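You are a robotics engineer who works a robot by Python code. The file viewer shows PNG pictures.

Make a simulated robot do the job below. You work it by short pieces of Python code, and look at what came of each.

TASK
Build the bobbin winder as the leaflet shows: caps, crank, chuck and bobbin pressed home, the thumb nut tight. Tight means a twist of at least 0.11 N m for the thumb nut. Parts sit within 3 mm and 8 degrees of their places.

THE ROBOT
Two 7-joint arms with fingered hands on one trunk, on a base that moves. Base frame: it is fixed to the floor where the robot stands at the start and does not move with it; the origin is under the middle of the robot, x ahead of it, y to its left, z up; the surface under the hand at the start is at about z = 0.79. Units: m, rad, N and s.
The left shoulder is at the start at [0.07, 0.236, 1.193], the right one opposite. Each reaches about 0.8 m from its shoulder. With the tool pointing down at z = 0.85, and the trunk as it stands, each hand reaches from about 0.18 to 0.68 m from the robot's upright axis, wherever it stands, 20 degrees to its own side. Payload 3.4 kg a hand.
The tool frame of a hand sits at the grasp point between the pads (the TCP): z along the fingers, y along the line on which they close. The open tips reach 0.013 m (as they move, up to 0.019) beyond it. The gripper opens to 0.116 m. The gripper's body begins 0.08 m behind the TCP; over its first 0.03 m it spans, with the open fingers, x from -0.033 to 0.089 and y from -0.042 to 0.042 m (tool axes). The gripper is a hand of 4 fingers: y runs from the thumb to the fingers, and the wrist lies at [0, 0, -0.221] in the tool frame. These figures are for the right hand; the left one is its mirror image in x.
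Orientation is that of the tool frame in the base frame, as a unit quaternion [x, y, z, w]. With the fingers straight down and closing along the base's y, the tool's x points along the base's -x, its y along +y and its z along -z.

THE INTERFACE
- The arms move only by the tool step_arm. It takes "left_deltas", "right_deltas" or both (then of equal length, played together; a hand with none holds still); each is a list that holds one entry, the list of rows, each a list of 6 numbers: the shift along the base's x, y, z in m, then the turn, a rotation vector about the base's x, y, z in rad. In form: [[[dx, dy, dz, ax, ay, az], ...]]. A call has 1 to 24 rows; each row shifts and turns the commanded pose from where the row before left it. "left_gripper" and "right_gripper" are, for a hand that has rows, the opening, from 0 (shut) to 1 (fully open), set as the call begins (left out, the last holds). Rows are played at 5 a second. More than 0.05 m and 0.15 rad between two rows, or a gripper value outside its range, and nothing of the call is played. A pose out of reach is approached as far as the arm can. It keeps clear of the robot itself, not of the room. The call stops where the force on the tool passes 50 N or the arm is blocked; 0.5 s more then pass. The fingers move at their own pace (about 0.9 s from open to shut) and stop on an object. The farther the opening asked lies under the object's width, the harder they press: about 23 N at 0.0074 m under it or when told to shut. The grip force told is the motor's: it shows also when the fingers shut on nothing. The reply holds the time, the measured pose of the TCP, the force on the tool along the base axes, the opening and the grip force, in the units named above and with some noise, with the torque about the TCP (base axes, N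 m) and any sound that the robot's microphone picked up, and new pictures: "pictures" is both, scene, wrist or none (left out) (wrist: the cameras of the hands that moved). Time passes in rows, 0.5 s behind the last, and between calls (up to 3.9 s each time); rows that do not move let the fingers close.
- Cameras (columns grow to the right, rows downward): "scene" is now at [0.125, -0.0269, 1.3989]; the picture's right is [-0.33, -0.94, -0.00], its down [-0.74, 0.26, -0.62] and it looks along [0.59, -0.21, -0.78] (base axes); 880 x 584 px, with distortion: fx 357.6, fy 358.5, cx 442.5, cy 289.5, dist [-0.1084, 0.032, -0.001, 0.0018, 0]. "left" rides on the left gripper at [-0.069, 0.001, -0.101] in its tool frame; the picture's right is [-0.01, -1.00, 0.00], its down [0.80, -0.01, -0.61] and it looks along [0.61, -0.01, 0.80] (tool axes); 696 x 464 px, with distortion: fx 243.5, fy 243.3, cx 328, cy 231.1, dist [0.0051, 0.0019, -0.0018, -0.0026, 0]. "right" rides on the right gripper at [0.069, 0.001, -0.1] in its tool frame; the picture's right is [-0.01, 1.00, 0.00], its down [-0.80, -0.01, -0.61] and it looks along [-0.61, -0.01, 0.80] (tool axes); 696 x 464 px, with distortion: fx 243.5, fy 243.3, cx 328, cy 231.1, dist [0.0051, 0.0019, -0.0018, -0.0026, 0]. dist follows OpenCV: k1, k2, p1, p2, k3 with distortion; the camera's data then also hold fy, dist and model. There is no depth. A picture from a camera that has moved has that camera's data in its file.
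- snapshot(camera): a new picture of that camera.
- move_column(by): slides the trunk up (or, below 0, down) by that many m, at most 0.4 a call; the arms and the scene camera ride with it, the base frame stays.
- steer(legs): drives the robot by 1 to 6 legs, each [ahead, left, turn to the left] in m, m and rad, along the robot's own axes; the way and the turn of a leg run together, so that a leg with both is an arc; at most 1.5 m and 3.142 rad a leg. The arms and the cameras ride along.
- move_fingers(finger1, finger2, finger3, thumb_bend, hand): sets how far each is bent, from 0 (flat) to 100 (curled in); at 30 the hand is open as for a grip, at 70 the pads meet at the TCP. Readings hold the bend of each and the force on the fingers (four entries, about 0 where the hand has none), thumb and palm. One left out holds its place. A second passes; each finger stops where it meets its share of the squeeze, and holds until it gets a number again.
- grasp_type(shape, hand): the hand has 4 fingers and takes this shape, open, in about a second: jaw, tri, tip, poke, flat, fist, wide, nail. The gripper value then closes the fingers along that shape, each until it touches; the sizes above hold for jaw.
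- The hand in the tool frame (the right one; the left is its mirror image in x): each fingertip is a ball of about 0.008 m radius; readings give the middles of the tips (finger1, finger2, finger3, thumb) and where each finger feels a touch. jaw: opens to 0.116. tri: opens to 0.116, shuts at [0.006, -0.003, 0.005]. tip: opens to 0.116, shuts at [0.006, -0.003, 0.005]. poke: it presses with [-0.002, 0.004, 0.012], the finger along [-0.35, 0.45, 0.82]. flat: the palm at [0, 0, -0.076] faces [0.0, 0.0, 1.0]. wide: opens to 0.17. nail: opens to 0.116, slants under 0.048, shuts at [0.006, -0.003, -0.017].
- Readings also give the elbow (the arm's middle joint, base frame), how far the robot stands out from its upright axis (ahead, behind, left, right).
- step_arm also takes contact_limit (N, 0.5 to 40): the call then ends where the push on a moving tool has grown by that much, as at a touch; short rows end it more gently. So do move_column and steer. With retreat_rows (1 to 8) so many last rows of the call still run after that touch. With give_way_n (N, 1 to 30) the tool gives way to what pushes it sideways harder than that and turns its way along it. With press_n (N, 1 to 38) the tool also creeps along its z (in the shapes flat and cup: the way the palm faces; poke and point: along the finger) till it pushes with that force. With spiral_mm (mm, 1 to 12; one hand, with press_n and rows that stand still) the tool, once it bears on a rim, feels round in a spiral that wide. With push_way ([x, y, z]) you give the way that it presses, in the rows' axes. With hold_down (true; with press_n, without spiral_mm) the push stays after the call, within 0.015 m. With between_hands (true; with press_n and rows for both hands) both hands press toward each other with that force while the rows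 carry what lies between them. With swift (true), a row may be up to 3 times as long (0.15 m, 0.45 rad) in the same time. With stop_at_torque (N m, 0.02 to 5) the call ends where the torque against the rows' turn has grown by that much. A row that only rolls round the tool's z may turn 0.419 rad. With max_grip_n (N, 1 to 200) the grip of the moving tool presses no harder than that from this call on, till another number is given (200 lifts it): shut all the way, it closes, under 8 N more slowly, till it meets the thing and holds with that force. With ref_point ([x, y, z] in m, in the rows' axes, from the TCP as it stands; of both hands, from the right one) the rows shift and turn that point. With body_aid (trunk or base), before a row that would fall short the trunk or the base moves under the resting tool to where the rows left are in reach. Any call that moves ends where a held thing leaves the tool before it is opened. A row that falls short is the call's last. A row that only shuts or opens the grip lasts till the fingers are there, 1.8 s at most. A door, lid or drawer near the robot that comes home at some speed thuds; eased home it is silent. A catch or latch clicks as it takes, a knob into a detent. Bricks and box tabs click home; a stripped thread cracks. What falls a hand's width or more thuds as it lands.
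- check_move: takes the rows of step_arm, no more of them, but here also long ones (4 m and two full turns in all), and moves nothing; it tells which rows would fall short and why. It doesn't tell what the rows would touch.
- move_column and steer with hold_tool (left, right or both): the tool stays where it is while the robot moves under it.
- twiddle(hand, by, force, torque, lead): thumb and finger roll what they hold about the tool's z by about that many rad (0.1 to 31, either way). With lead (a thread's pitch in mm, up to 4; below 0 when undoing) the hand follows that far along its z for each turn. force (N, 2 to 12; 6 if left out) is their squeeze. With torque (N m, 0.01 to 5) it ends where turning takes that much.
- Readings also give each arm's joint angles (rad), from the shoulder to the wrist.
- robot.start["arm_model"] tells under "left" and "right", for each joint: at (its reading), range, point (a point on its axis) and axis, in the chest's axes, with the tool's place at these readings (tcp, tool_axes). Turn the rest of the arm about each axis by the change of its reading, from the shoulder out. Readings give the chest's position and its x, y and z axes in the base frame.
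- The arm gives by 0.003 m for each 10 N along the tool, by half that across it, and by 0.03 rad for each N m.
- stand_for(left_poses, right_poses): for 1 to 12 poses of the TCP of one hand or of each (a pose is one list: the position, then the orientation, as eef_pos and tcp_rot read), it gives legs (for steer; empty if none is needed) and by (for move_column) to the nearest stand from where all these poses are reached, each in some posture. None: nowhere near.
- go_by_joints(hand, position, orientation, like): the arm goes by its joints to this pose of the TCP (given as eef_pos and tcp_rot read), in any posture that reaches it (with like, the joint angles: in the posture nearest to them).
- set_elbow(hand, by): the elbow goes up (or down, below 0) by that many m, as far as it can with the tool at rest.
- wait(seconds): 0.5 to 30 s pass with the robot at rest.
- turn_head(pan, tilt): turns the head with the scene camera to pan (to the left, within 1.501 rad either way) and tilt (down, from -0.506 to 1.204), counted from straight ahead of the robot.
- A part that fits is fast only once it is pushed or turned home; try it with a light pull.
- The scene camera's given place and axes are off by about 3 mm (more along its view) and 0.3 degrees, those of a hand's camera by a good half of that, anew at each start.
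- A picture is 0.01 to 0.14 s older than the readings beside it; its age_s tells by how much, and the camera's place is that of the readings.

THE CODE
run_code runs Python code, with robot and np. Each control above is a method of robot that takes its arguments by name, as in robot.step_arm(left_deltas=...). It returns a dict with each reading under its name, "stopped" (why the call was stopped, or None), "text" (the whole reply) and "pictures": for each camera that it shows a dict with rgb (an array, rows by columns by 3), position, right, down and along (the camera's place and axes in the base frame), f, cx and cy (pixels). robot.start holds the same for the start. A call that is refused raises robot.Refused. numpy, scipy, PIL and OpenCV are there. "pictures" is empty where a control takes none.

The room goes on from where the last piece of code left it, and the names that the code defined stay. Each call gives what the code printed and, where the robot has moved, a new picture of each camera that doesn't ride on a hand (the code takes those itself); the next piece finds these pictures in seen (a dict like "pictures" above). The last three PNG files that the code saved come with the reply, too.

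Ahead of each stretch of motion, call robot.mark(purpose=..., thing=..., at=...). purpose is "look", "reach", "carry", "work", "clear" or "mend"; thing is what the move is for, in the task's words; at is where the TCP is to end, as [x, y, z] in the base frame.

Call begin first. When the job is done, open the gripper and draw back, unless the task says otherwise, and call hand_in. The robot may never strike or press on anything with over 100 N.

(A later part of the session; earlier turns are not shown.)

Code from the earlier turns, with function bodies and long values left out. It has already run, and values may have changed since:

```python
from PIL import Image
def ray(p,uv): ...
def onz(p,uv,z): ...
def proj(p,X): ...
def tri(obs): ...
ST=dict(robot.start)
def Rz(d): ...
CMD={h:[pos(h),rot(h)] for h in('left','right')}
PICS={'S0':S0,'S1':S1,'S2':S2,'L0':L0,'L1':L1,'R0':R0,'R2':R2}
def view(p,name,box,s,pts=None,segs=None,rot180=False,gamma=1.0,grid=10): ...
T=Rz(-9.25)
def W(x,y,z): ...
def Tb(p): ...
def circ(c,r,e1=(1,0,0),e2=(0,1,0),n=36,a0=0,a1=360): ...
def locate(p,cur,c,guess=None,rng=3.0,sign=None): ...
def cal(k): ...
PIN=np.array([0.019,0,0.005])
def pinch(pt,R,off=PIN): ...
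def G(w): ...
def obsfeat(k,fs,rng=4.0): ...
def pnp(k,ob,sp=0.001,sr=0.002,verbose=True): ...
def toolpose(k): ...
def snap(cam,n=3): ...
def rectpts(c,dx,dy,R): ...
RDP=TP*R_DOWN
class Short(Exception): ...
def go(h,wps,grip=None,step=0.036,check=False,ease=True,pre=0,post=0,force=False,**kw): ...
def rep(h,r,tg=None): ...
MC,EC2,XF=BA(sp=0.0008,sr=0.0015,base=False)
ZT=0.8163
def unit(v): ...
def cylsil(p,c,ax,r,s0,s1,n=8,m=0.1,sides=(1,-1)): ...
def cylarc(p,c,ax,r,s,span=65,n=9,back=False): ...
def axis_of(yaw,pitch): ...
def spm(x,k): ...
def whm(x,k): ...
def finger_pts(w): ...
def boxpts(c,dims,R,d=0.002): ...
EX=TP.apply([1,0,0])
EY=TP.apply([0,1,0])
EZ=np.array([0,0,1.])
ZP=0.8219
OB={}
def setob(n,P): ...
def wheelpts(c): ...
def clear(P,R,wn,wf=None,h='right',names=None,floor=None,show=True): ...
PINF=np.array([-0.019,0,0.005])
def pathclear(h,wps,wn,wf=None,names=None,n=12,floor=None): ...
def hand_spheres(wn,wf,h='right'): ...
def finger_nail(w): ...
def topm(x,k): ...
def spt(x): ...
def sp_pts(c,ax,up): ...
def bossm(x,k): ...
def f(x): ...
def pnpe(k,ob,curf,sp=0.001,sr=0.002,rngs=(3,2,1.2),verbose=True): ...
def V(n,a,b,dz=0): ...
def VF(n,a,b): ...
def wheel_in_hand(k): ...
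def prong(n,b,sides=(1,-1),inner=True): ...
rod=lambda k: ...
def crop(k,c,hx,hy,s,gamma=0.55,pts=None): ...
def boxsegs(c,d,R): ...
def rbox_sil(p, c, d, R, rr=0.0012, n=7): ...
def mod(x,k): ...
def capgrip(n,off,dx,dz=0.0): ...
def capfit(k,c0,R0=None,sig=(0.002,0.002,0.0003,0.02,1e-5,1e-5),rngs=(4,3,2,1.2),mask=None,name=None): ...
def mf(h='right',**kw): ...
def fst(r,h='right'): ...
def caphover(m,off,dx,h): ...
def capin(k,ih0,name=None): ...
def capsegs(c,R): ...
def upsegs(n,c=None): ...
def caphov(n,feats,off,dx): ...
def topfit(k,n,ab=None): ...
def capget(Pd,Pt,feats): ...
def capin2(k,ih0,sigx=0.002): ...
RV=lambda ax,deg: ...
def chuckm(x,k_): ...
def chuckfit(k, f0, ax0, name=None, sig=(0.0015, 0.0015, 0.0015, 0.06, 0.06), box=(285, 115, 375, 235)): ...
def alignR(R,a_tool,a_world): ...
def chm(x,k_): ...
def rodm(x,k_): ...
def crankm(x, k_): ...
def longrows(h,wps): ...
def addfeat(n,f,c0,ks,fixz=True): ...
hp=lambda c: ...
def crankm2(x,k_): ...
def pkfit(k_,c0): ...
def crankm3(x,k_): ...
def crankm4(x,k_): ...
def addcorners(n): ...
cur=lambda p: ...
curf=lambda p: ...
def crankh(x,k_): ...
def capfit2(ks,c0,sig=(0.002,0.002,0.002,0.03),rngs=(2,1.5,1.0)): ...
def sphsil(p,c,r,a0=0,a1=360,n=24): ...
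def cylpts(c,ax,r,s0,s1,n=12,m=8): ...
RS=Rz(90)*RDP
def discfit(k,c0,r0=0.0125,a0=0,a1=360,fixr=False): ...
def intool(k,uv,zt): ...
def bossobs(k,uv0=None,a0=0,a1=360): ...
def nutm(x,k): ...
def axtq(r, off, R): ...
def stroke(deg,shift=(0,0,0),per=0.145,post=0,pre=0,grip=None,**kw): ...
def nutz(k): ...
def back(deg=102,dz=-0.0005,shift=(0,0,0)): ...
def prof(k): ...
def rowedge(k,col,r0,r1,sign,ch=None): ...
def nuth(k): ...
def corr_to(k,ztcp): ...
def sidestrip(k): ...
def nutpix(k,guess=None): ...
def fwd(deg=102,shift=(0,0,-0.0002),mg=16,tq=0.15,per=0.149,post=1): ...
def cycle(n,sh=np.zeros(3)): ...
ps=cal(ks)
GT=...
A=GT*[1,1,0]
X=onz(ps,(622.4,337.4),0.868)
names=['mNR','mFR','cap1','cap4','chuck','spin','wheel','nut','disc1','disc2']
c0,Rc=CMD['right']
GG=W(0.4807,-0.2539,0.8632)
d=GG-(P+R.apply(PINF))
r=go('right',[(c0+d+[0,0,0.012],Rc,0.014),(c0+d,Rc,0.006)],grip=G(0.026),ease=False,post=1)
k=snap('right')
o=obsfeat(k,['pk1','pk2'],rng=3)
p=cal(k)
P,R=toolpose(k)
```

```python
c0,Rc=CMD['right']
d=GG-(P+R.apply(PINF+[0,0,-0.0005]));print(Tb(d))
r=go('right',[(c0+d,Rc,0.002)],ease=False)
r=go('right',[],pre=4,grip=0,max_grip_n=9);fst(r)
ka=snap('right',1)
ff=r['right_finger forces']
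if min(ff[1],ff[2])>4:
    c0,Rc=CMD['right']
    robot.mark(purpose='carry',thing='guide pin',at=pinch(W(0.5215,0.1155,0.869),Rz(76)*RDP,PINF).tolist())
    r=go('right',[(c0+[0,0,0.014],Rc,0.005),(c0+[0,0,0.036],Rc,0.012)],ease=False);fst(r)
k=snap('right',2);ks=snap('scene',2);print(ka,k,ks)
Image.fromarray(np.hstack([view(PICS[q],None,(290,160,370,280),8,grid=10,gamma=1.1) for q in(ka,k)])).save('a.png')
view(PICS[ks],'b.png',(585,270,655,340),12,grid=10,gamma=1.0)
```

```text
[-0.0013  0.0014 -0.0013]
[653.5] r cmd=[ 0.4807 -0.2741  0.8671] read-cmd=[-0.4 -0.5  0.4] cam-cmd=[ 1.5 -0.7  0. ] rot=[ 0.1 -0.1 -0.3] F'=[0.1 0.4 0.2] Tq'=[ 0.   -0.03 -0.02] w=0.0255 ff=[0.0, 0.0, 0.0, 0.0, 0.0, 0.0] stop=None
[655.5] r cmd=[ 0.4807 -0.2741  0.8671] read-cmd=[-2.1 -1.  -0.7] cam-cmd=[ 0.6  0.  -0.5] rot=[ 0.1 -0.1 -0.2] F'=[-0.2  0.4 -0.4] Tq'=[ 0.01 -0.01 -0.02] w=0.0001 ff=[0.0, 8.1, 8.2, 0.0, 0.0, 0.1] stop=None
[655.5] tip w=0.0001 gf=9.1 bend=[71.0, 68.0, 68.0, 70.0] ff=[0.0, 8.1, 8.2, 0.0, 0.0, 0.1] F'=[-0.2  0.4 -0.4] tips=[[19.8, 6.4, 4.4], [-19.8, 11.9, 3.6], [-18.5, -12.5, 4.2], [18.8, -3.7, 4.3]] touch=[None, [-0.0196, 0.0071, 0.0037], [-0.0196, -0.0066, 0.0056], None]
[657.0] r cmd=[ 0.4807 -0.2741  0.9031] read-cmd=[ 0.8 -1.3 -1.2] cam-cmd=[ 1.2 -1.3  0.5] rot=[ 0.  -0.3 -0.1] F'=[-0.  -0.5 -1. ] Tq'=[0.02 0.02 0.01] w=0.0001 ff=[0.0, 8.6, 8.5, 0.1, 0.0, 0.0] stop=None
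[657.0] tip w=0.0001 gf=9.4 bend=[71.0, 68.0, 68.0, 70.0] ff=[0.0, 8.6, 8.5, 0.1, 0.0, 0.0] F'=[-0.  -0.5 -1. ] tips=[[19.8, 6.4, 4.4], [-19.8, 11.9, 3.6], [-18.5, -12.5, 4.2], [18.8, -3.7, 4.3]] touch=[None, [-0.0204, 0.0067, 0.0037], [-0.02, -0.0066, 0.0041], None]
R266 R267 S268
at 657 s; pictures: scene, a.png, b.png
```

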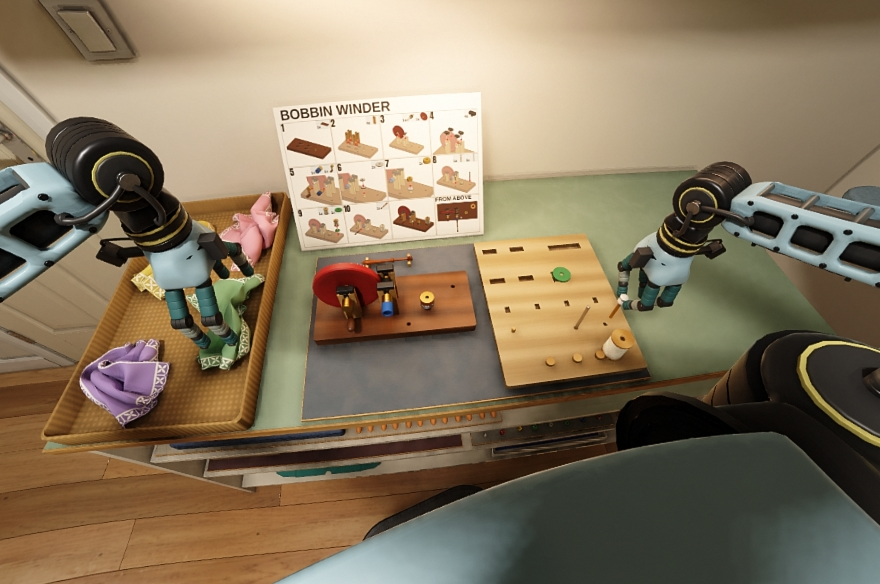

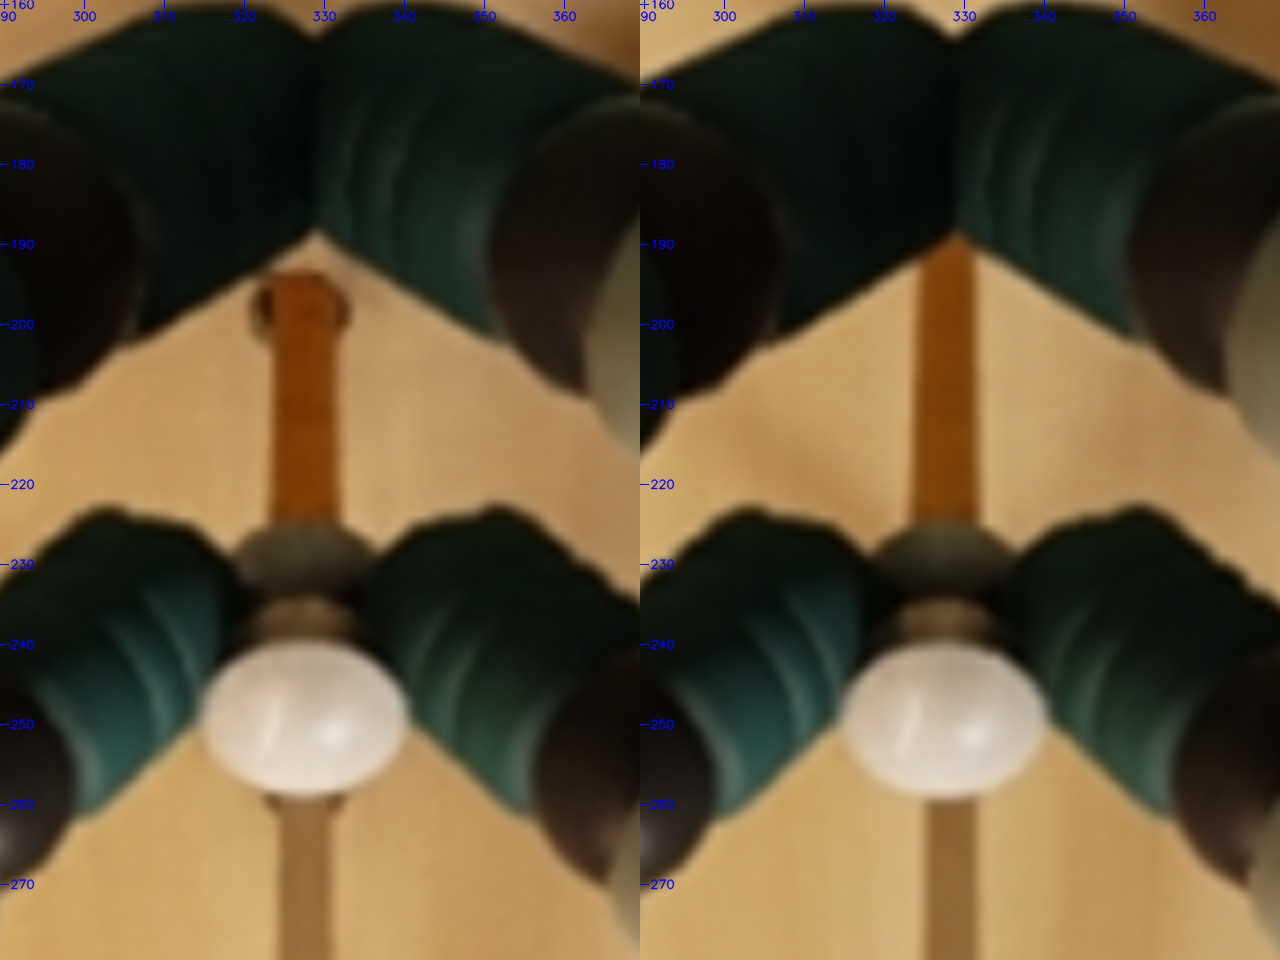

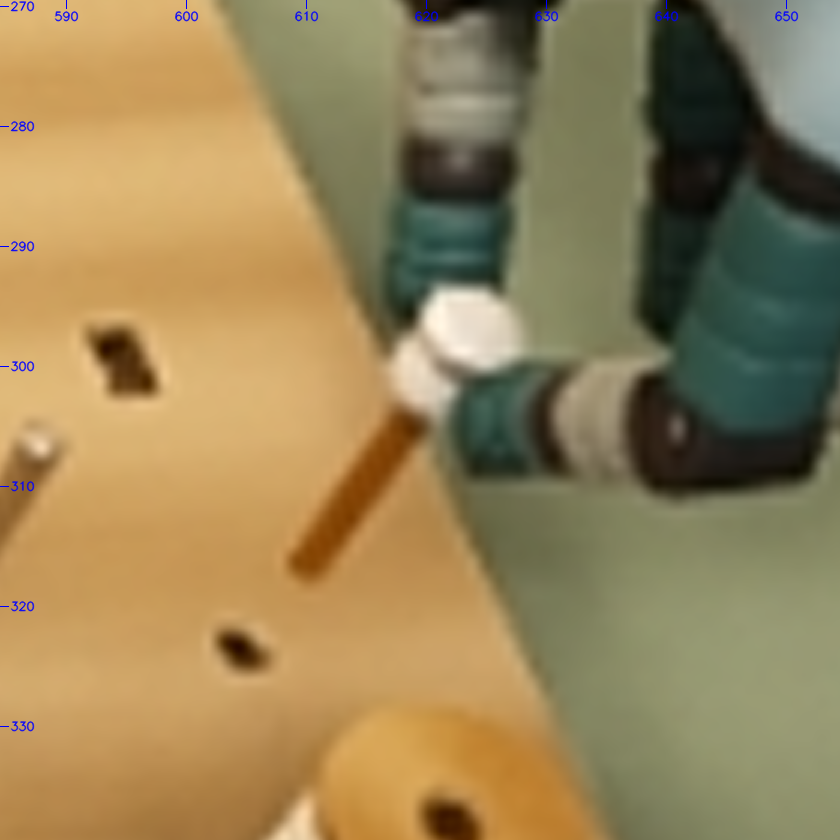

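```python
pnp(ks,obsfeat(ks,['pk1','pk2','pk3','tNL','tNR','hS','hG'],rng=3),sp=0.003,sr=0.005,verbose=False);ps=cal(ks)
o=obsfeat('R267',['pk1','pk2'],rng=4);pnp('R267',o,sp=0.0015,sr=0.002);P,R=toolpose('R267')
top,res=tri([(cal('R267'),(327.8,249.5)),(ps,(623.7,297))]);print('top',Tb(top),res,R.inv().apply(top-P))
o_,d_=ray(ps,(610.2,316.5));t=((top-o_)[:2]@d_[:2])/(d_[:2]@d_[:2]);tip=o_+t*d_;print('tip',Tb(tip),R.inv().apply(tip-P))
print('hole in tool at pick',intool('R266',(327.2,198.4),0.8671+0.0005-ZT),'top',intool('R266',(327.7,249.3),0.8676-0.8704))
```

```text
R267 pnp shift T-frame mm [-0.13  0.03  0.79] deg [ 0.03 -0.    0.04] {'pk1': [1.1, 0.3], 'pk2': [-0.5, -0.2]}
top [ 0.4813 -0.2533  0.9054] [array([ 0.1, -0.1]), array([-0., -0.])] [-0.022   0.0003 -0.0009]
tip [ 0.4806 -0.2539  0.8428] [-0.0213  0.0014  0.0616]
hole in tool at pick [-0.0194 -0.0003  0.0513] top [-0.0203  0.0002 -0.0028]
at 657 s; pictures: none, as the robot has not moved
```

```python
HS=[]
for q in['R242','R246','R253','R256','R258','R260']:
    pq=cal(q);uv,res,g=locate(pq,circ(XF['hG'],0.0037,EX,EY,24),XF['hG'],rng=2.5);X=Tb(onz(pq,uv,0.8215));HS.append(X);print(q,uv.round(1),round(res,2),round(g,2),X.round(4))
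HG=W(*np.median(HS,0));print(Tb(HG))
GTIP=np.array([-0.0194,-0.0003,0.0615])
R76=Rz(76)*RDP
OB.pop('gpin',None)
c0,Rc=CMD['right']
tgt=pinch(HG*[1,1,0]+[0,0,ZP+0.005],R76,GTIP)+T.apply([-0.0007,0,0])
wps=[(c0+T.apply([0.035,0.02,0.012]),Rc),(W(0.515,-0.12,0.915),Rz(86)*RDP),(tgt+T.apply([0,-0.04,0.012]),R76),(tgt,R76,0.014)]
print(pathclear('right',wps,0.0,0.008))
r=go('right',wps,post=1);fst(r)
k=snap('right',2);ks=snap('scene',3);kl=snap('left',3);print(k,ks,kl)
view(PICS[k],'a.png',(200,60,440,300),4,grid=20,gamma=0.9)
c=proj(cal(ks),HG)[0];a=view(PICS[ks],None,(c[0]-20,c[1]-35,c[0]+20,c[1]+10),16,grid=10,gamma=0.8)
c=proj(cal(kl),HG)[0];b=view(PICS[kl],None,(c[0]-20,c[1]-10,c[0]+20,c[1]+35),16,grid=10,gamma=0.8)
Image.fromarray(np.hstack([a[:700],b[:700]])).save('b.png')
```

```text
R242 [324.9 261.1] 0.1 -0.41 [0.5216 0.1162 0.8215]
R246 [325.7 262.2] 0.17 -0.36 [0.5206 0.1171 0.8215]
R253 [323.4 263.8] 0.11 -0.43 [0.5219 0.116  0.8215]
R256 [322.9 263.8] 0.12 -0.37 [0.5217 0.116  0.8215]
R258 [324.4 264.6] 0.09 -0.4 [0.5211 0.1164 0.8215]
R260 [324.  265.2] 0.08 -0.39 [0.5213 0.1162 0.8215]
[0.5214 0.1162 0.8215]
{'chuck': 9.7, 'mNR': 12.4, 'cap1': 13.4}
[661.3] r cmd=[0.5158 0.0974 0.8884] read-cmd=[-1.6 -0.4  0.1] cam-cmd=[-0.6  0.1  1.6] rot=[-0.2 -0.3 -0. ] F'=[-0.8  0.2 -0.3] Tq'=[-0.    0.02  0.01] w=0.0001 ff=[0.0, 8.5, 8.7, 0.0, 0.0, 0.1] stop=None
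[661.3] tip w=0.0001 gf=9.2 bend=[71.0, 68.0, 68.0, 70.0] ff=[0.0, 8.5, 8.7, 0.0, 0.0, 0.1] F'=[-0.8  0.2 -0.3] tips=[[19.8, 6.4, 4.4], [-18.9, 10.6, 3.5], [-18.4, -10.6, 3.9], [18.8, -3.7, 4.3]] touch=[None, [-0.0199, 0.0059, 0.0041], [-0.0192, -0.0071, 0.0035], None]
R269 S270 L271
at 661 s; pictures: scene, a.png, b.png
```

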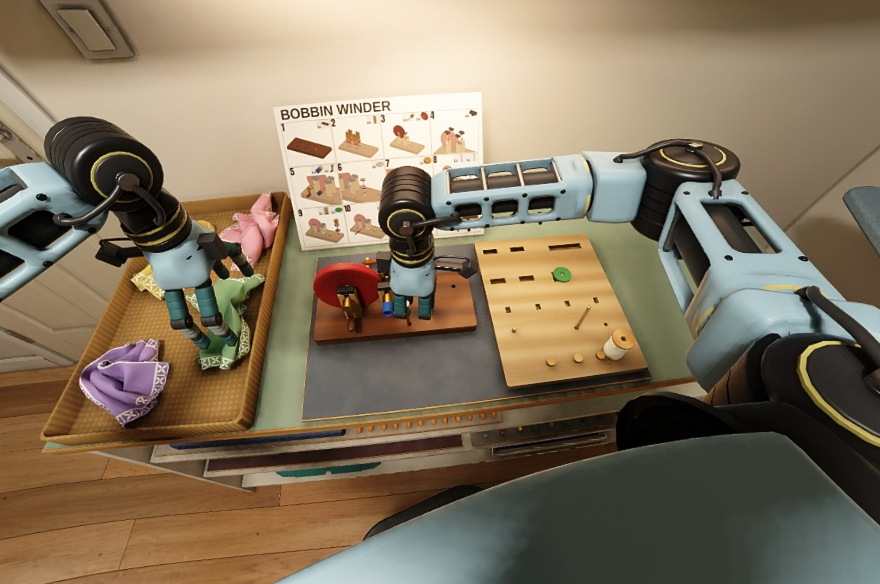

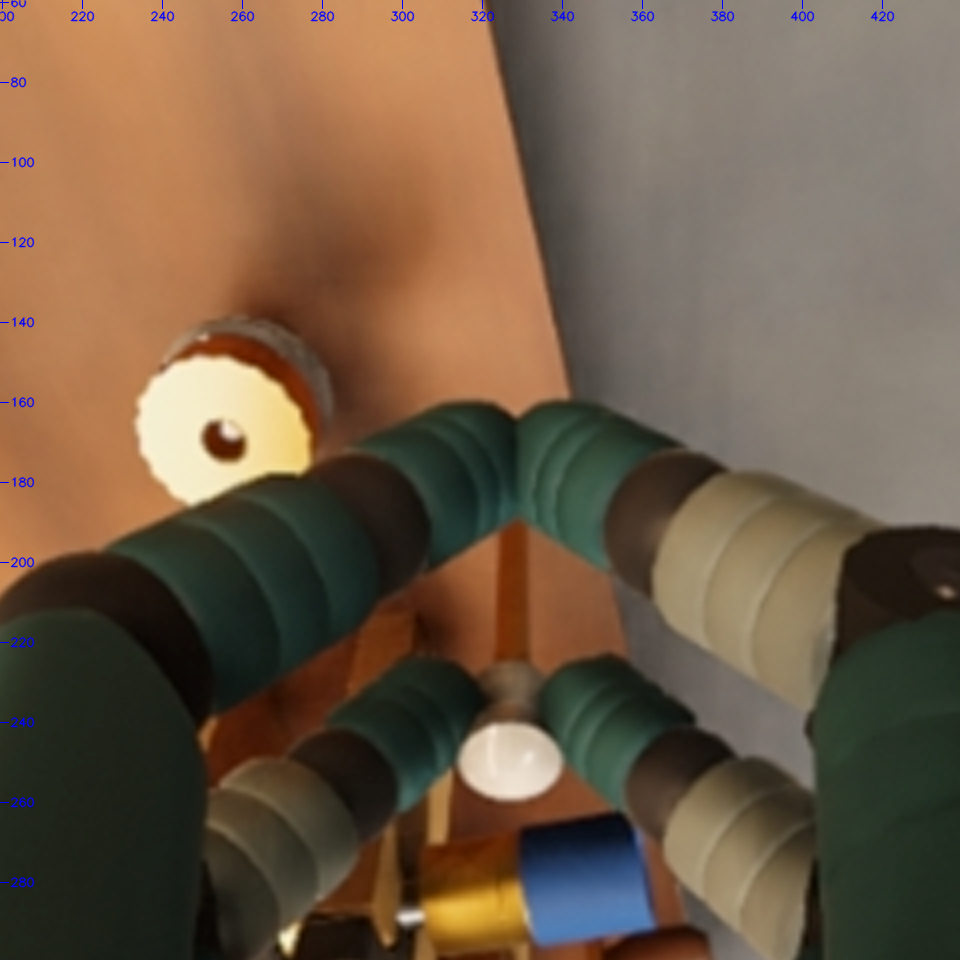

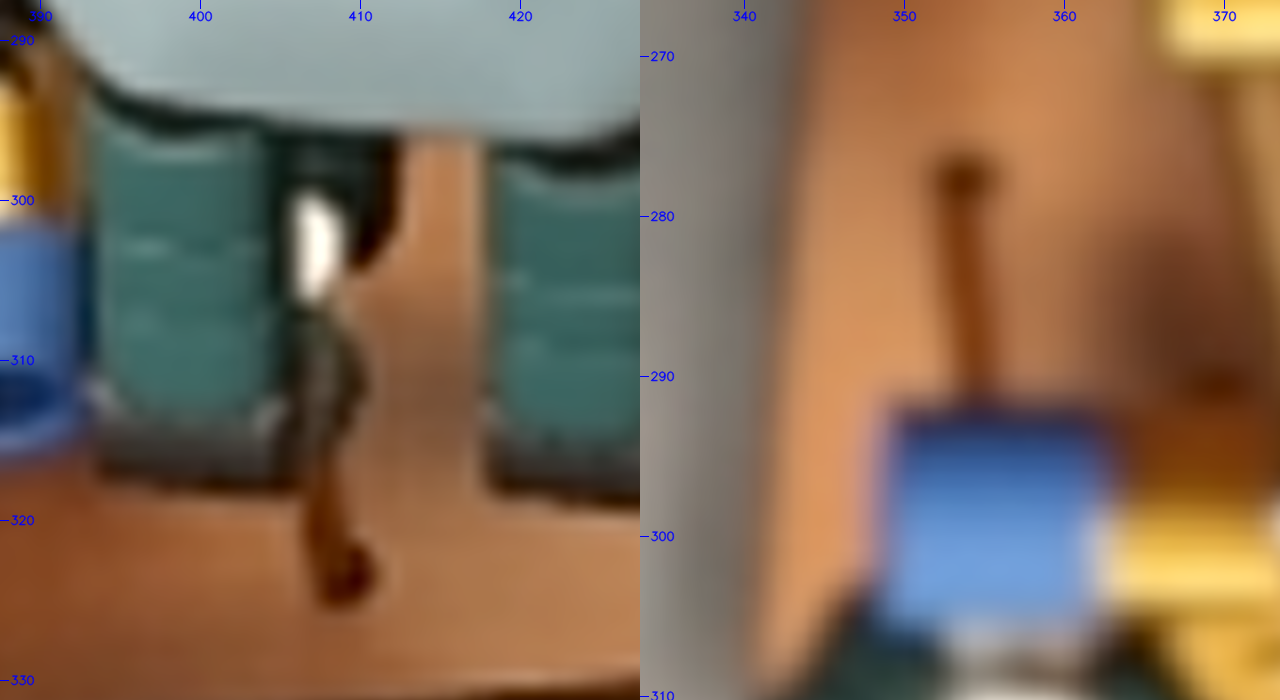

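```python
XF['nt']=W(0.5547,0.0776,0.855)
uv,res,g=locate(cal(k),circ(XF['nt'],0.0125,EX,EY,30,200,400),XF['nt'],guess=(255.4,169.5),rng=2);print(uv,res,g)
o={'nt':np.array([255.4,169.4])};o.update(obsfeat(k,['hS'],rng=5));print(o)
pnp(k,o,sp=0.0015,sr=0.002);P,R=toolpose(k);print('tip',Tb(P+R.apply(GTIP)),'hole',Tb(HG))
ps=cal(ks);print(proj(ps,P+R.apply(GTIP))-proj(ps,HG), proj(ps,P+R.apply(GTIP+[0,0,-0.02]))-proj(ps,HG))
pl=cal(kl);print(proj(pl,P+R.apply(GTIP))-proj(pl,HG), proj(pl,P+R.apply(GTIP+[0,0,-0.02]))-proj(pl,HG))
```

```text
[255.7213 170.1014] 0.17188250845554345 -0.218447806373349
{'nt': array([255.4, 169.4]), 'hS': array([163.099 ,  79.7512])}
R269 pnp shift T-frame mm [ 0.01 -0.59  0.3 ] deg [ 0.    0.05 -0.07] {'nt': [-0.2, 0.3], 'hS': [0.2, -0.3]}
tip [0.5204 0.1155 0.8287] hole [0.5214 0.1162 0.8215]
[[ 0.112  -1.5235]] [[-0.7369 -7.174 ]]
[[-0.2912  3.5401]] [[ 0.7076 13.0945]]
at 661 s; pictures: none, as the robot has not moved
```

```python
ks=snap('scene',6)
o=obsfeat(ks,['pk1','pk2','pk3','tNL','tNR','hS'],rng=3);pnp(ks,o,sp=0.003,sr=0.005);ps=cal(ks)
tipw=P+R.apply(GTIP);topw=P+R.apply([-0.0203,0.0002,-0.003])
sg=[circ(HG,0.0035)[0],circ(topw,0.007)[0],circ(tipw,0.0028)[0]]+[np.array([tipw+EY*s*0.0028,topw+EY*s*0.0028]) for s in(1,-1)]
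a=view(ps,None,(398,296,418,330),28,grid=5,gamma=0.7);b=view(ps,None,(398,296,418,330),28,grid=5,gamma=0.7,segs=sg)
c=view(cal('S264'),None,(398,296,418,330),28,grid=5,gamma=0.7,segs=sg[:1])
Image.fromarray(np.hstack([a,b,c])).save('a.png')
```

```text
S272 pnp shift T-frame mm [ 0.1  -0.31 -0.06] deg [-0.06  0.    0.06] {'pk1': [-0.0, -0.1], 'pk2': [0.1, 0.1], 'pk3': [0.0, 0.0], 'tNL': [-0.1, -0.0], 'tNR': [-0.1, -0.1], 'hS': [0.1, 0.1]}
at 661 s; pictures: a.png
```

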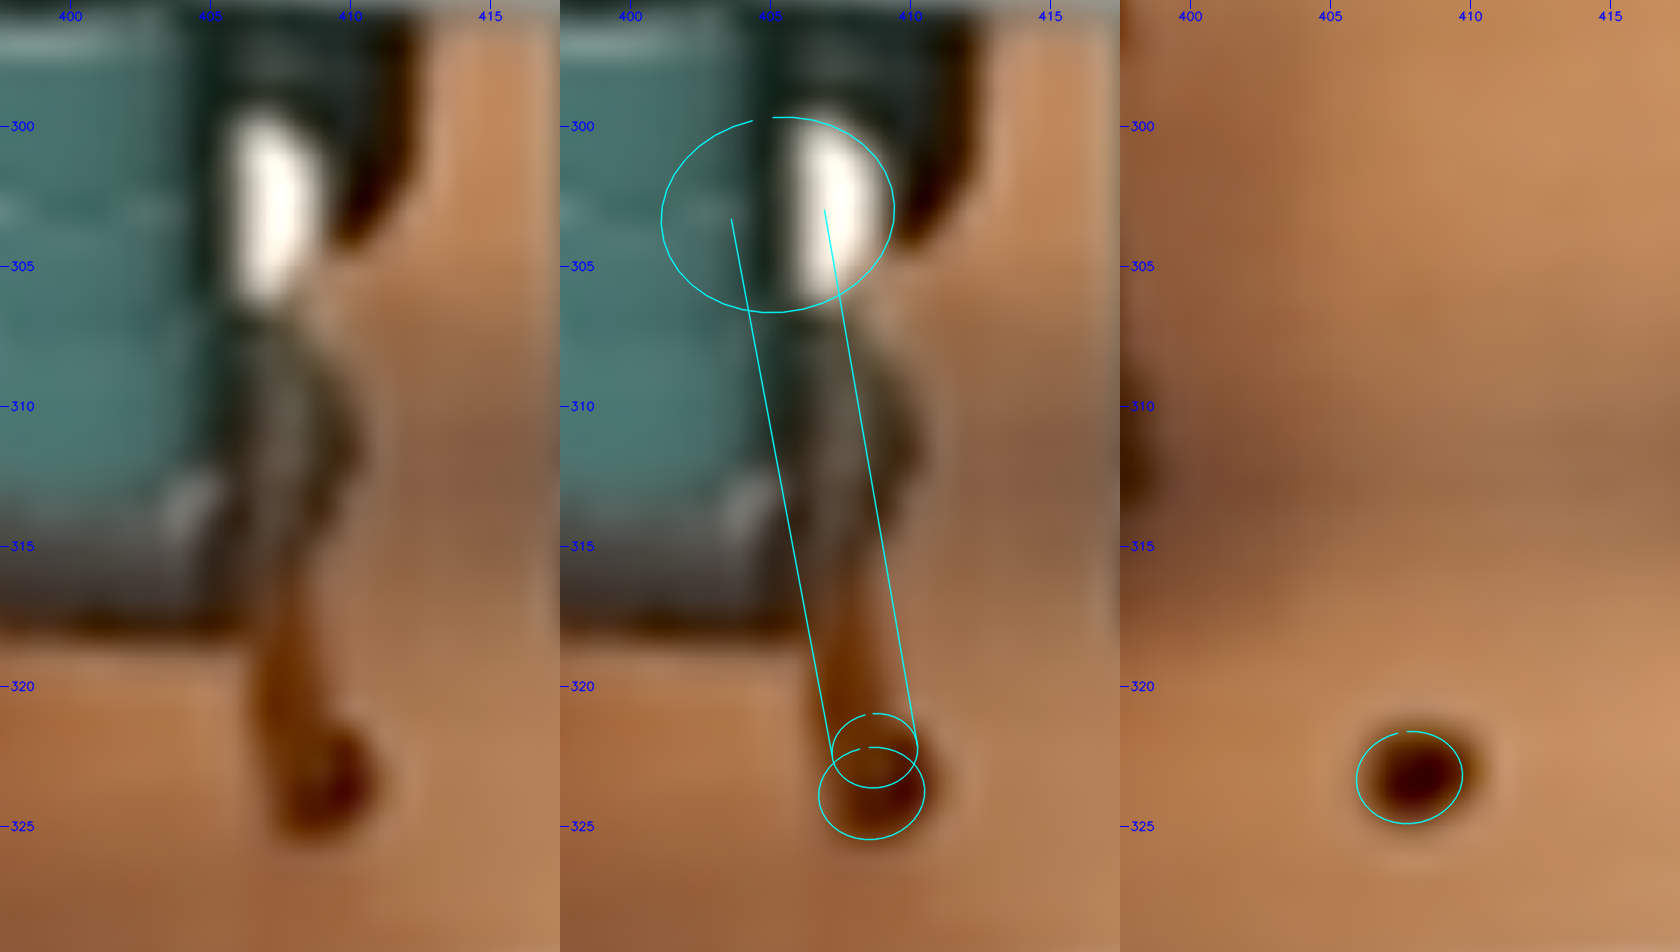

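```python
c0,Rc=CMD['right']
a=c0+T.apply([0.0007,-0.0009,-0.003])
r=go('right',[(a,Rc,0.003),(a+[0,0,-0.016],Rc,0.002)],ease=False,post=1,contact_limit=2.5);fst(r);print(r['stopped'])
k=snap('right',2);ks=snap('scene',3);print(k,ks)
o={'nt':None}
uv,res,g=locate(cal(k),circ(XF['nt'],0.0033,EX,EY,20),XF['nt'],rng=3);o={'nt':uv};o.update(obsfeat(k,['hS'],rng=5))
pnp(k,o,sp=0.0015,sr=0.002);P,R=toolpose(k);print('tip',Tb(P+R.apply(GTIP)))
view(PICS[k],'a.png',(280,160,380,290),8,grid=10,gamma=0.9)
```

```text
[664.4] r cmd=[0.5165 0.0965 0.8694] read-cmd=[ 0.2 -1.5  1.9] cam-cmd=[ 0.7 -1.1  2.7] rot=[-0.1 -0.2 -0.1] F'=[ 0.1  0.1 -0.4] Tq'=[-0.02 -0.02  0.01] w=0.0001 ff=[0.1, 9.1, 9.6, 0.0, 0.0, 0.0] stop=stopped in row 12 (right hand): the force on the tool changed by as mu
[664.4] tip w=0.0001 gf=9.2 bend=[71.0, 68.0, 68.0, 70.0] ff=[0.1, 9.1, 9.6, 0.0, 0.0, 0.0] F'=[ 0.1  0.1 -0.4] tips=[[19.8, 6.4, 4.4], [-18.9, 10.6, 3.5], [-18.4, -10.6, 3.9], [18.8, -3.7, 4.3]] touch=[None, [-0.0198, 0.007, 0.0035], [-0.0194, -0.0079, 0.0047], None]
stopped in row 12 (right hand): the force on the tool changed by as much as was asked; the commanded pose now lies on the row's line, as far along as the tool got
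R273 S274
R273 pnp shift T-frame mm [-0.56  0.43 -1.05] deg [ 0.02  0.04 -0.02] {'nt': [-0.1, 0.1], 'hS': [0.1, -0.1]}
tip [0.5218 0.1146 0.8095]
at 664 s; pictures: scene, a.png
```

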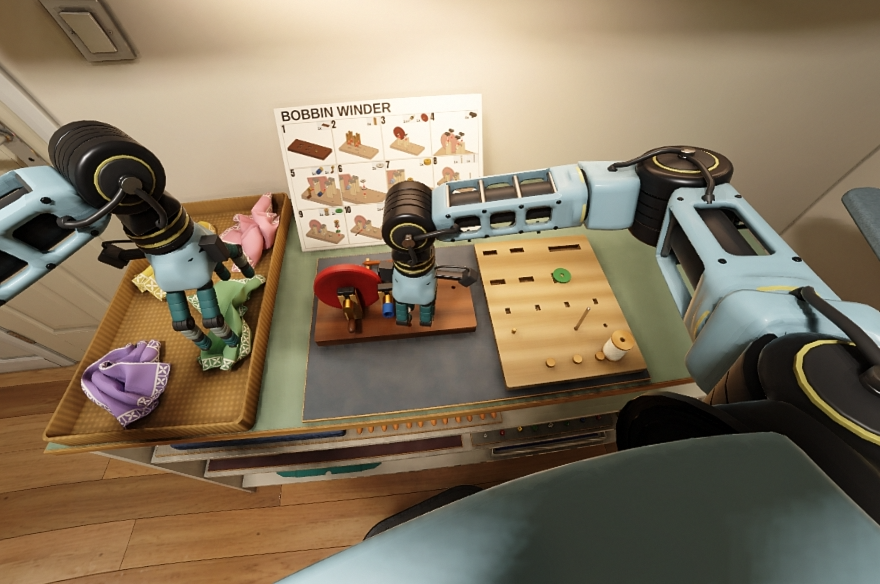

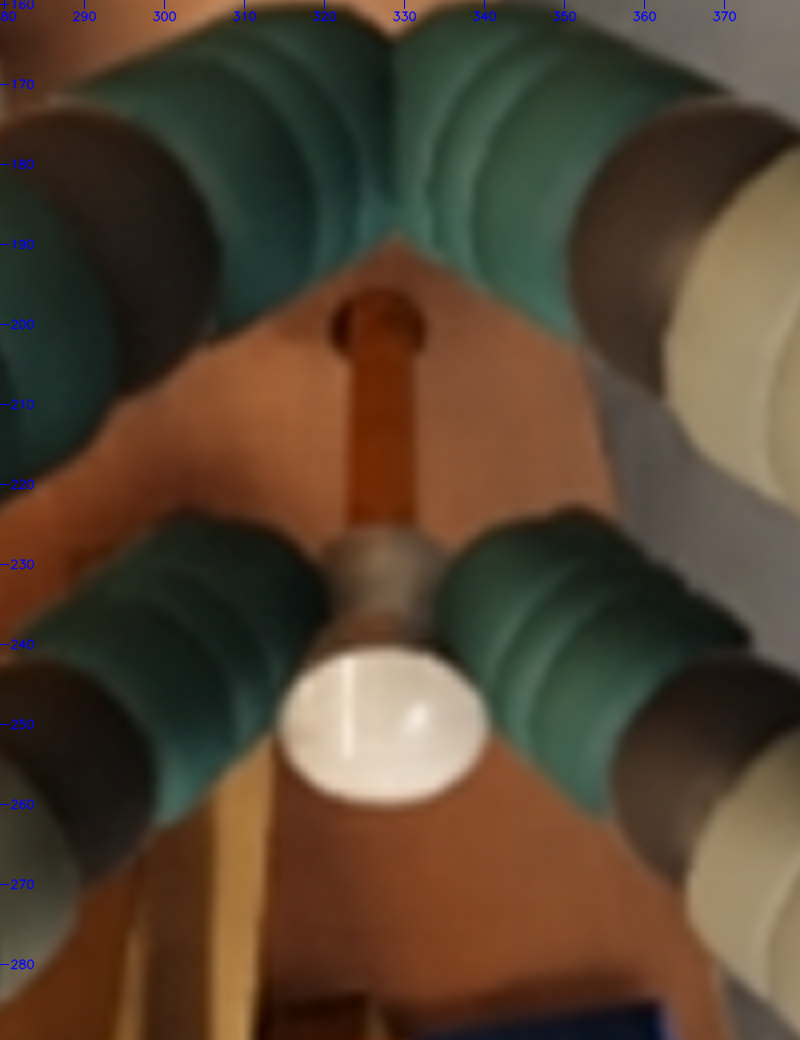

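```python
setob('gpin',np.vstack([cylpts(HG*[1,1,0],EZ,0.003,ZP,0.86),cylpts(HG*[1,1,0],EZ,0.007,0.858,0.875,12,4)]))
c0,Rc=CMD['right']
PG=W(0.4805,-0.1939,0.879)
hv=pinch(PG,RS,PIN)+T.apply([0,-0.0005,0.0])
wps=[(c0+[0,0,0.006],Rc,0.003),(c0+T.apply([-0.002,-0.008,0.034]),Rc),(hv+T.apply([0.004,0.04,0.028]),RS),(hv+[0,0,0.02],RS,0.025),(hv,RS,0.008)]
print(pathclear('right',wps,0.022))
robot.mark(purpose='clear',thing='guide pin',at=wps[1][0].tolist())
r=go('right',wps[:2],grip=G(0.022),pre=2,ease=False,max_grip_n=200)
robot.mark(purpose='reach',thing='plain pin',at=hv.tolist())
r=go('right',wps[2:],post=1)
k=snap('right');ks=snap('scene');print(k,ks)
o=obsfeat(k,['pk1','pk2','pk3','tNR','tFR'],rng=4);print(o)
view(PICS[k],'a.png',(100,40,480,320),2.8,grid=20,gamma=1.0,pts=[XF[n] for n in['pk1','pk2','pk3','tNR','tFR','ph','gh']]+[PG])
view(PICS[ks],'b.png',(300,240,490,350),5,grid=20,gamma=0.9)
```

```text
{'chuck': 12.2, 'nut': 8.7, 'gpin': 3.8, 'pin': 7.5}
[666.9] r cmd=[0.515  0.0872 0.9057] read-cmd=[-0.   0.8 -1.1] cam-cmd=[1.  0.4 0.3] rot=[ 0.1  0.1 -0. ] F'=[ 0.3 -0.6 -0.6] Tq'=[-0.02  0.04  0.  ] w=0.0227 ff=[0.0, 0.0, 0.0, 0.1, 0.0, 0.0] stop=None
[670.4] r cmd=[ 0.4804 -0.1754  0.884 ] read-cmd=[-1.3  1.5  1.5] cam-cmd=[ 0.6 -0.4 -0.4] rot=[ 0.1 -0.  -0.2] F'=[-0.2 -0.6 -0.9] Tq'=[-0.04 -0.01  0.  ] w=0.0227 ff=[0.1, 0.0, 0.0, 0.1, 0.1, 0.0] stop=None
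R275 S276
{'pk1': array([268.8233, 261.7186]), 'pk2': array([260.1946, 211.9084]), 'pk3': array([245.5493, 134.585 ]), 'tNR': array([175.5812, 215.1294]), 'tFR': array([ 82.842 , 215.0101])}
at 670 s; pictures: scene, a.png, b.png
```

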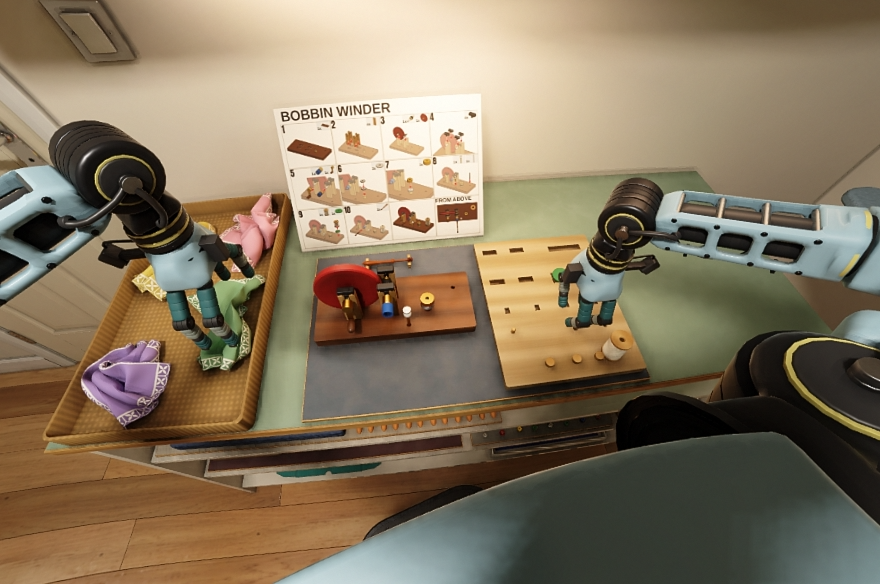

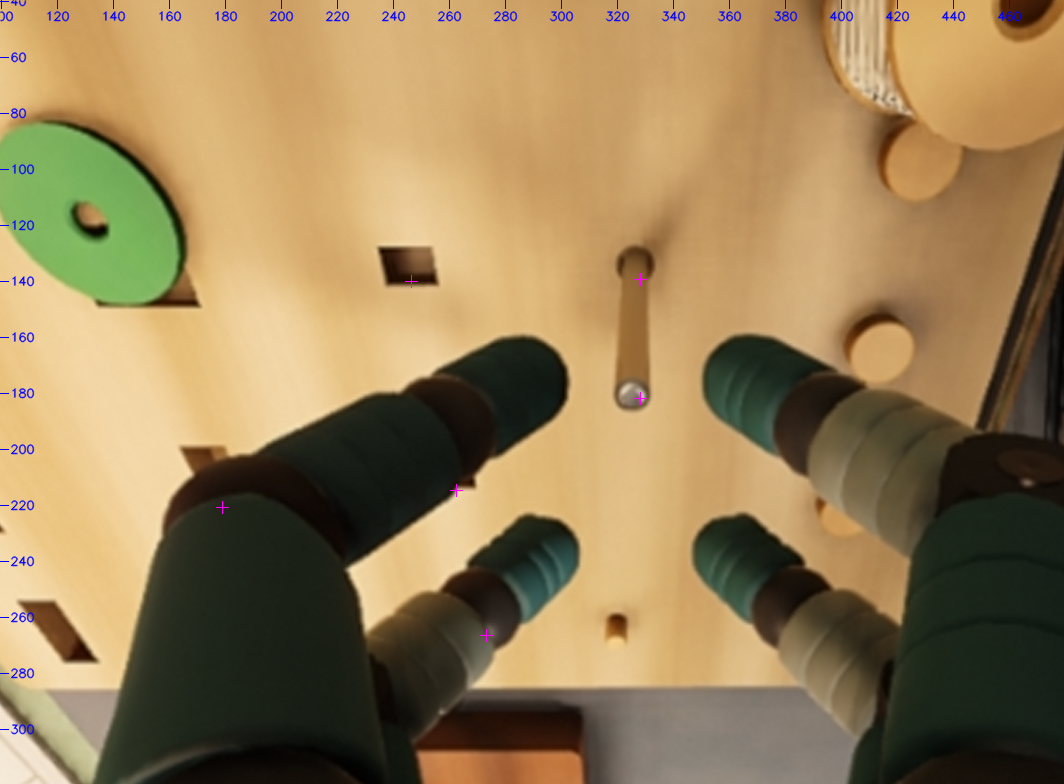

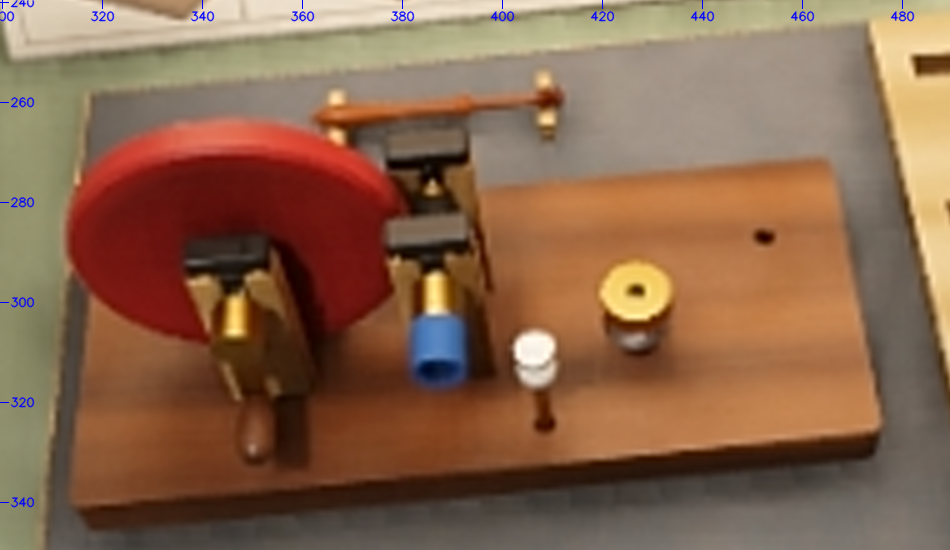

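```python
XF['pt']=W(0.4804,-0.1937,0.8874)
o={'pk3':o['pk3'],'ph':np.array([326.3,133.8]),'pt':np.array([325.4,181.0])}
pnp(k,o,sp=0.003,sr=0.003);p=cal(k);P,R=toolpose(k);print(Tb(P+R.apply(PIN)),np.degrees(Tb((R*RS.inv()).as_rotvec())))
print('felt',Tb(onz(p,(131.3,118),ZT+0.003)))
c0,Rc=CMD['right']
d=PG-(P+R.apply(PIN));d[2]=0;print(Tb(d))
r=go('right',[(c0+d,Rc,0.002)],ease=False,post=1)
k=snap('right');print(k)
view(PICS[k],'a.png',(270,115,390,215),8,grid=10,gamma=1.0,pts=[toolpose(k)[0]+toolpose(k)[1].apply(t) for t in(PIN,PIN-[0,0,0.0084],PIN+[0,0,0.0627])])
```

```text
R275 pnp shift T-frame mm [-1.04  1.8   2.13] deg [-0.07  0.05 -0.02] {'pk3': [0.1, -0.1], 'ph': [-0.0, -0.1], 'pt': [-0.0, 0.2]}
[ 0.4799 -0.1931  0.8806] [-0.0009  0.0273 -0.1751]
felt [ 0.6048 -0.2049  0.8193]
[ 0.0006 -0.0008  0.    ]
[670.8] r cmd=[ 0.481  -0.1762  0.884 ] read-cmd=[-1.9  2.2  1.7] cam-cmd=[ 0.1  0.2 -0.2] rot=[ 0.1 -0.  -0.1] F'=[-0.4  0.2  0. ] Tq'=[ 0.02 -0.01 -0.01] w=0.0227 ff=[0.0, 0.0, 0.1, 0.1, 0.1, 0.0] stop=None
R277
at 671 s; pictures: scene, a.png
```

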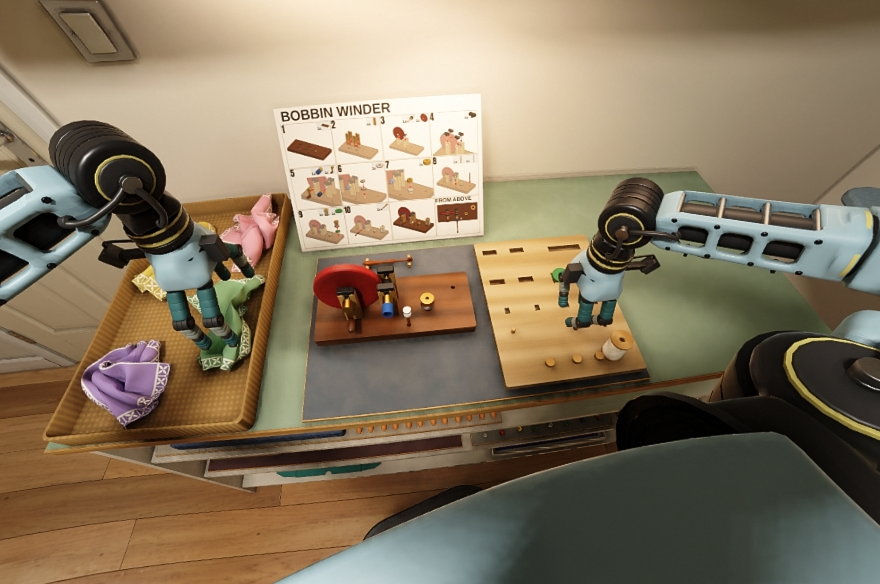

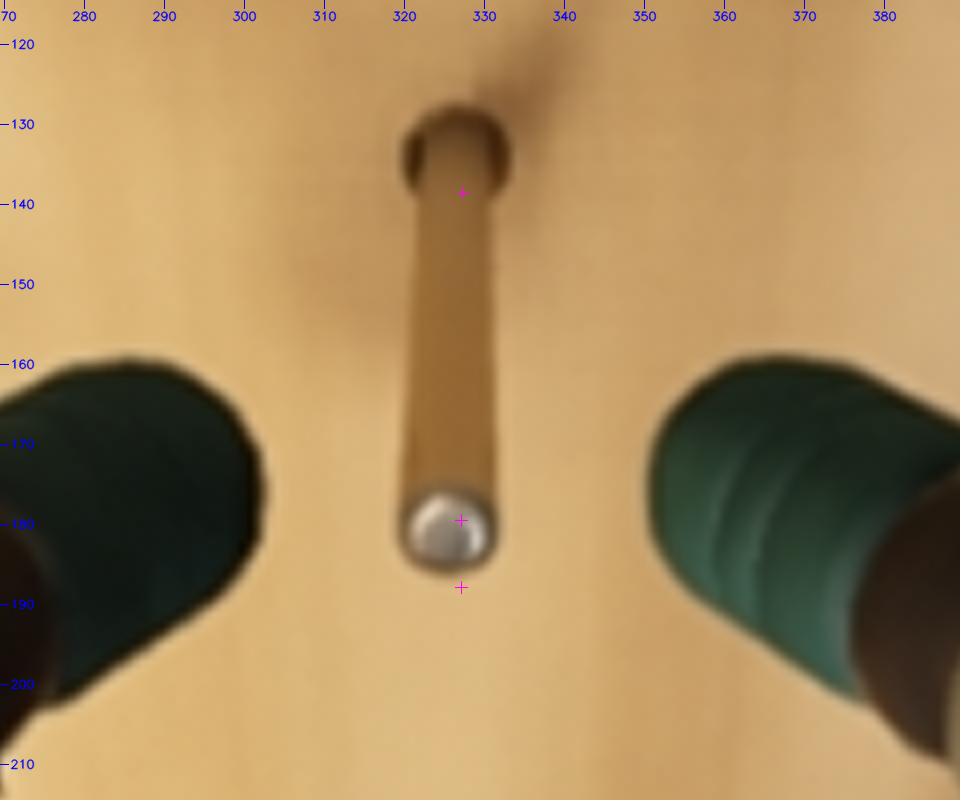

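```python
c0,Rc=CMD['right']
r=go('right',[(c0+T.apply([0.0004,-0.0007,-0.001]),Rc,0.002)],ease=False)
r=go('right',[],pre=4,grip=0,max_grip_n=8);fst(r)
ka=snap('right',1)
ff=r['right_finger forces']
if min(ff[0],ff[4])>3:
    c0,Rc=CMD['right']
    robot.mark(purpose='carry',thing='plain pin',at=pinch(W(0.5975,0.0233,0.884),RS,PIN).tolist())
    r=go('right',[(c0+[0,0,0.014],Rc,0.005),(c0+[0,0,0.03],Rc,0.012)],ease=False);fst(r)
k=snap('right',2);ks=snap('scene',2);print(ka,k,ks)
Image.fromarray(np.hstack([view(PICS[q],None,(290,100,370,210),8,grid=10,gamma=1.1) for q in(ka,k)])).save('a.png')
view(PICS[ks],'b.png',(555,270,625,340),12,grid=10,gamma=1.0)
```

```text
[671.4] r cmd=[ 0.4814 -0.1769  0.883 ] read-cmd=[-1.4  1.6 -0. ] cam-cmd=[-0.3  1.1  0.6] rot=[ 0.  -0.1 -0.1] F'=[1.  0.5 0.1] Tq'=[0.03 0.02 0.01] w=0.0227 ff=[0.0, 0.0, 0.0, 0.1, 0.0, 0.0] stop=None
[673.1] r cmd=[ 0.4814 -0.1769  0.883 ] read-cmd=[-1.6  1.3 -0.5] cam-cmd=[-0.4  0.9  0.2] rot=[ 0.  -0.1 -0.1] F'=[ 0.5 -0.3  0.5] Tq'=[-0.02  0.01  0.01] w=0.0015 ff=[7.5, 0.0, 0.0, 0.0, 7.3, 0.1] stop=None
[673.1] tip w=0.0015 gf=8.1 bend=[69.0, 71.0, 71.0, 69.0] ff=[7.5, 0.0, 0.0, 0.0, 7.3, 0.1] F'=[ 0.5 -0.3  0.5] tips=[[19.7, 8.9, 5.4], [-19.4, 5.1, 4.1], [-18.4, -6.2, 4.4], [19.3, -8.1, 3.5]] touch=[[0.0178, 0.0049, 0.0055], None, None, [0.0181, -0.0023, 0.0044]]
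[674.7] r cmd=[ 0.4814 -0.1769  0.913 ] read-cmd=[-0.8  0.7  0.2] cam-cmd=[1.2 0.  1. ] rot=[ 0.2 -0.1 -0.2] F'=[-0.2  0.2 -0.1] Tq'=[-0.    0.01 -0.01] w=0.0 ff=[4.2, 0.0, 0.0, 0.0, 4.2, 0.0] stop=None
[674.7] tip w=0.0 gf=3.3 bend=[69.0, 71.0, 71.0, 70.0] ff=[4.2, 0.0, 0.0, 0.0, 4.2, 0.0] F'=[-0.2  0.2 -0.1] tips=[[19.7, 8.9, 5.4], [-19.1, 6.4, 3.8], [-18.4, -6.2, 4.4], [18.8, -8.9, 4.5]] touch=[[0.0179, 0.0028, 0.0047], None, None, [0.0182, -0.0023, 0.0049]]
R278 R279 S280
at 675 s; pictures: scene, a.png, b.png
```

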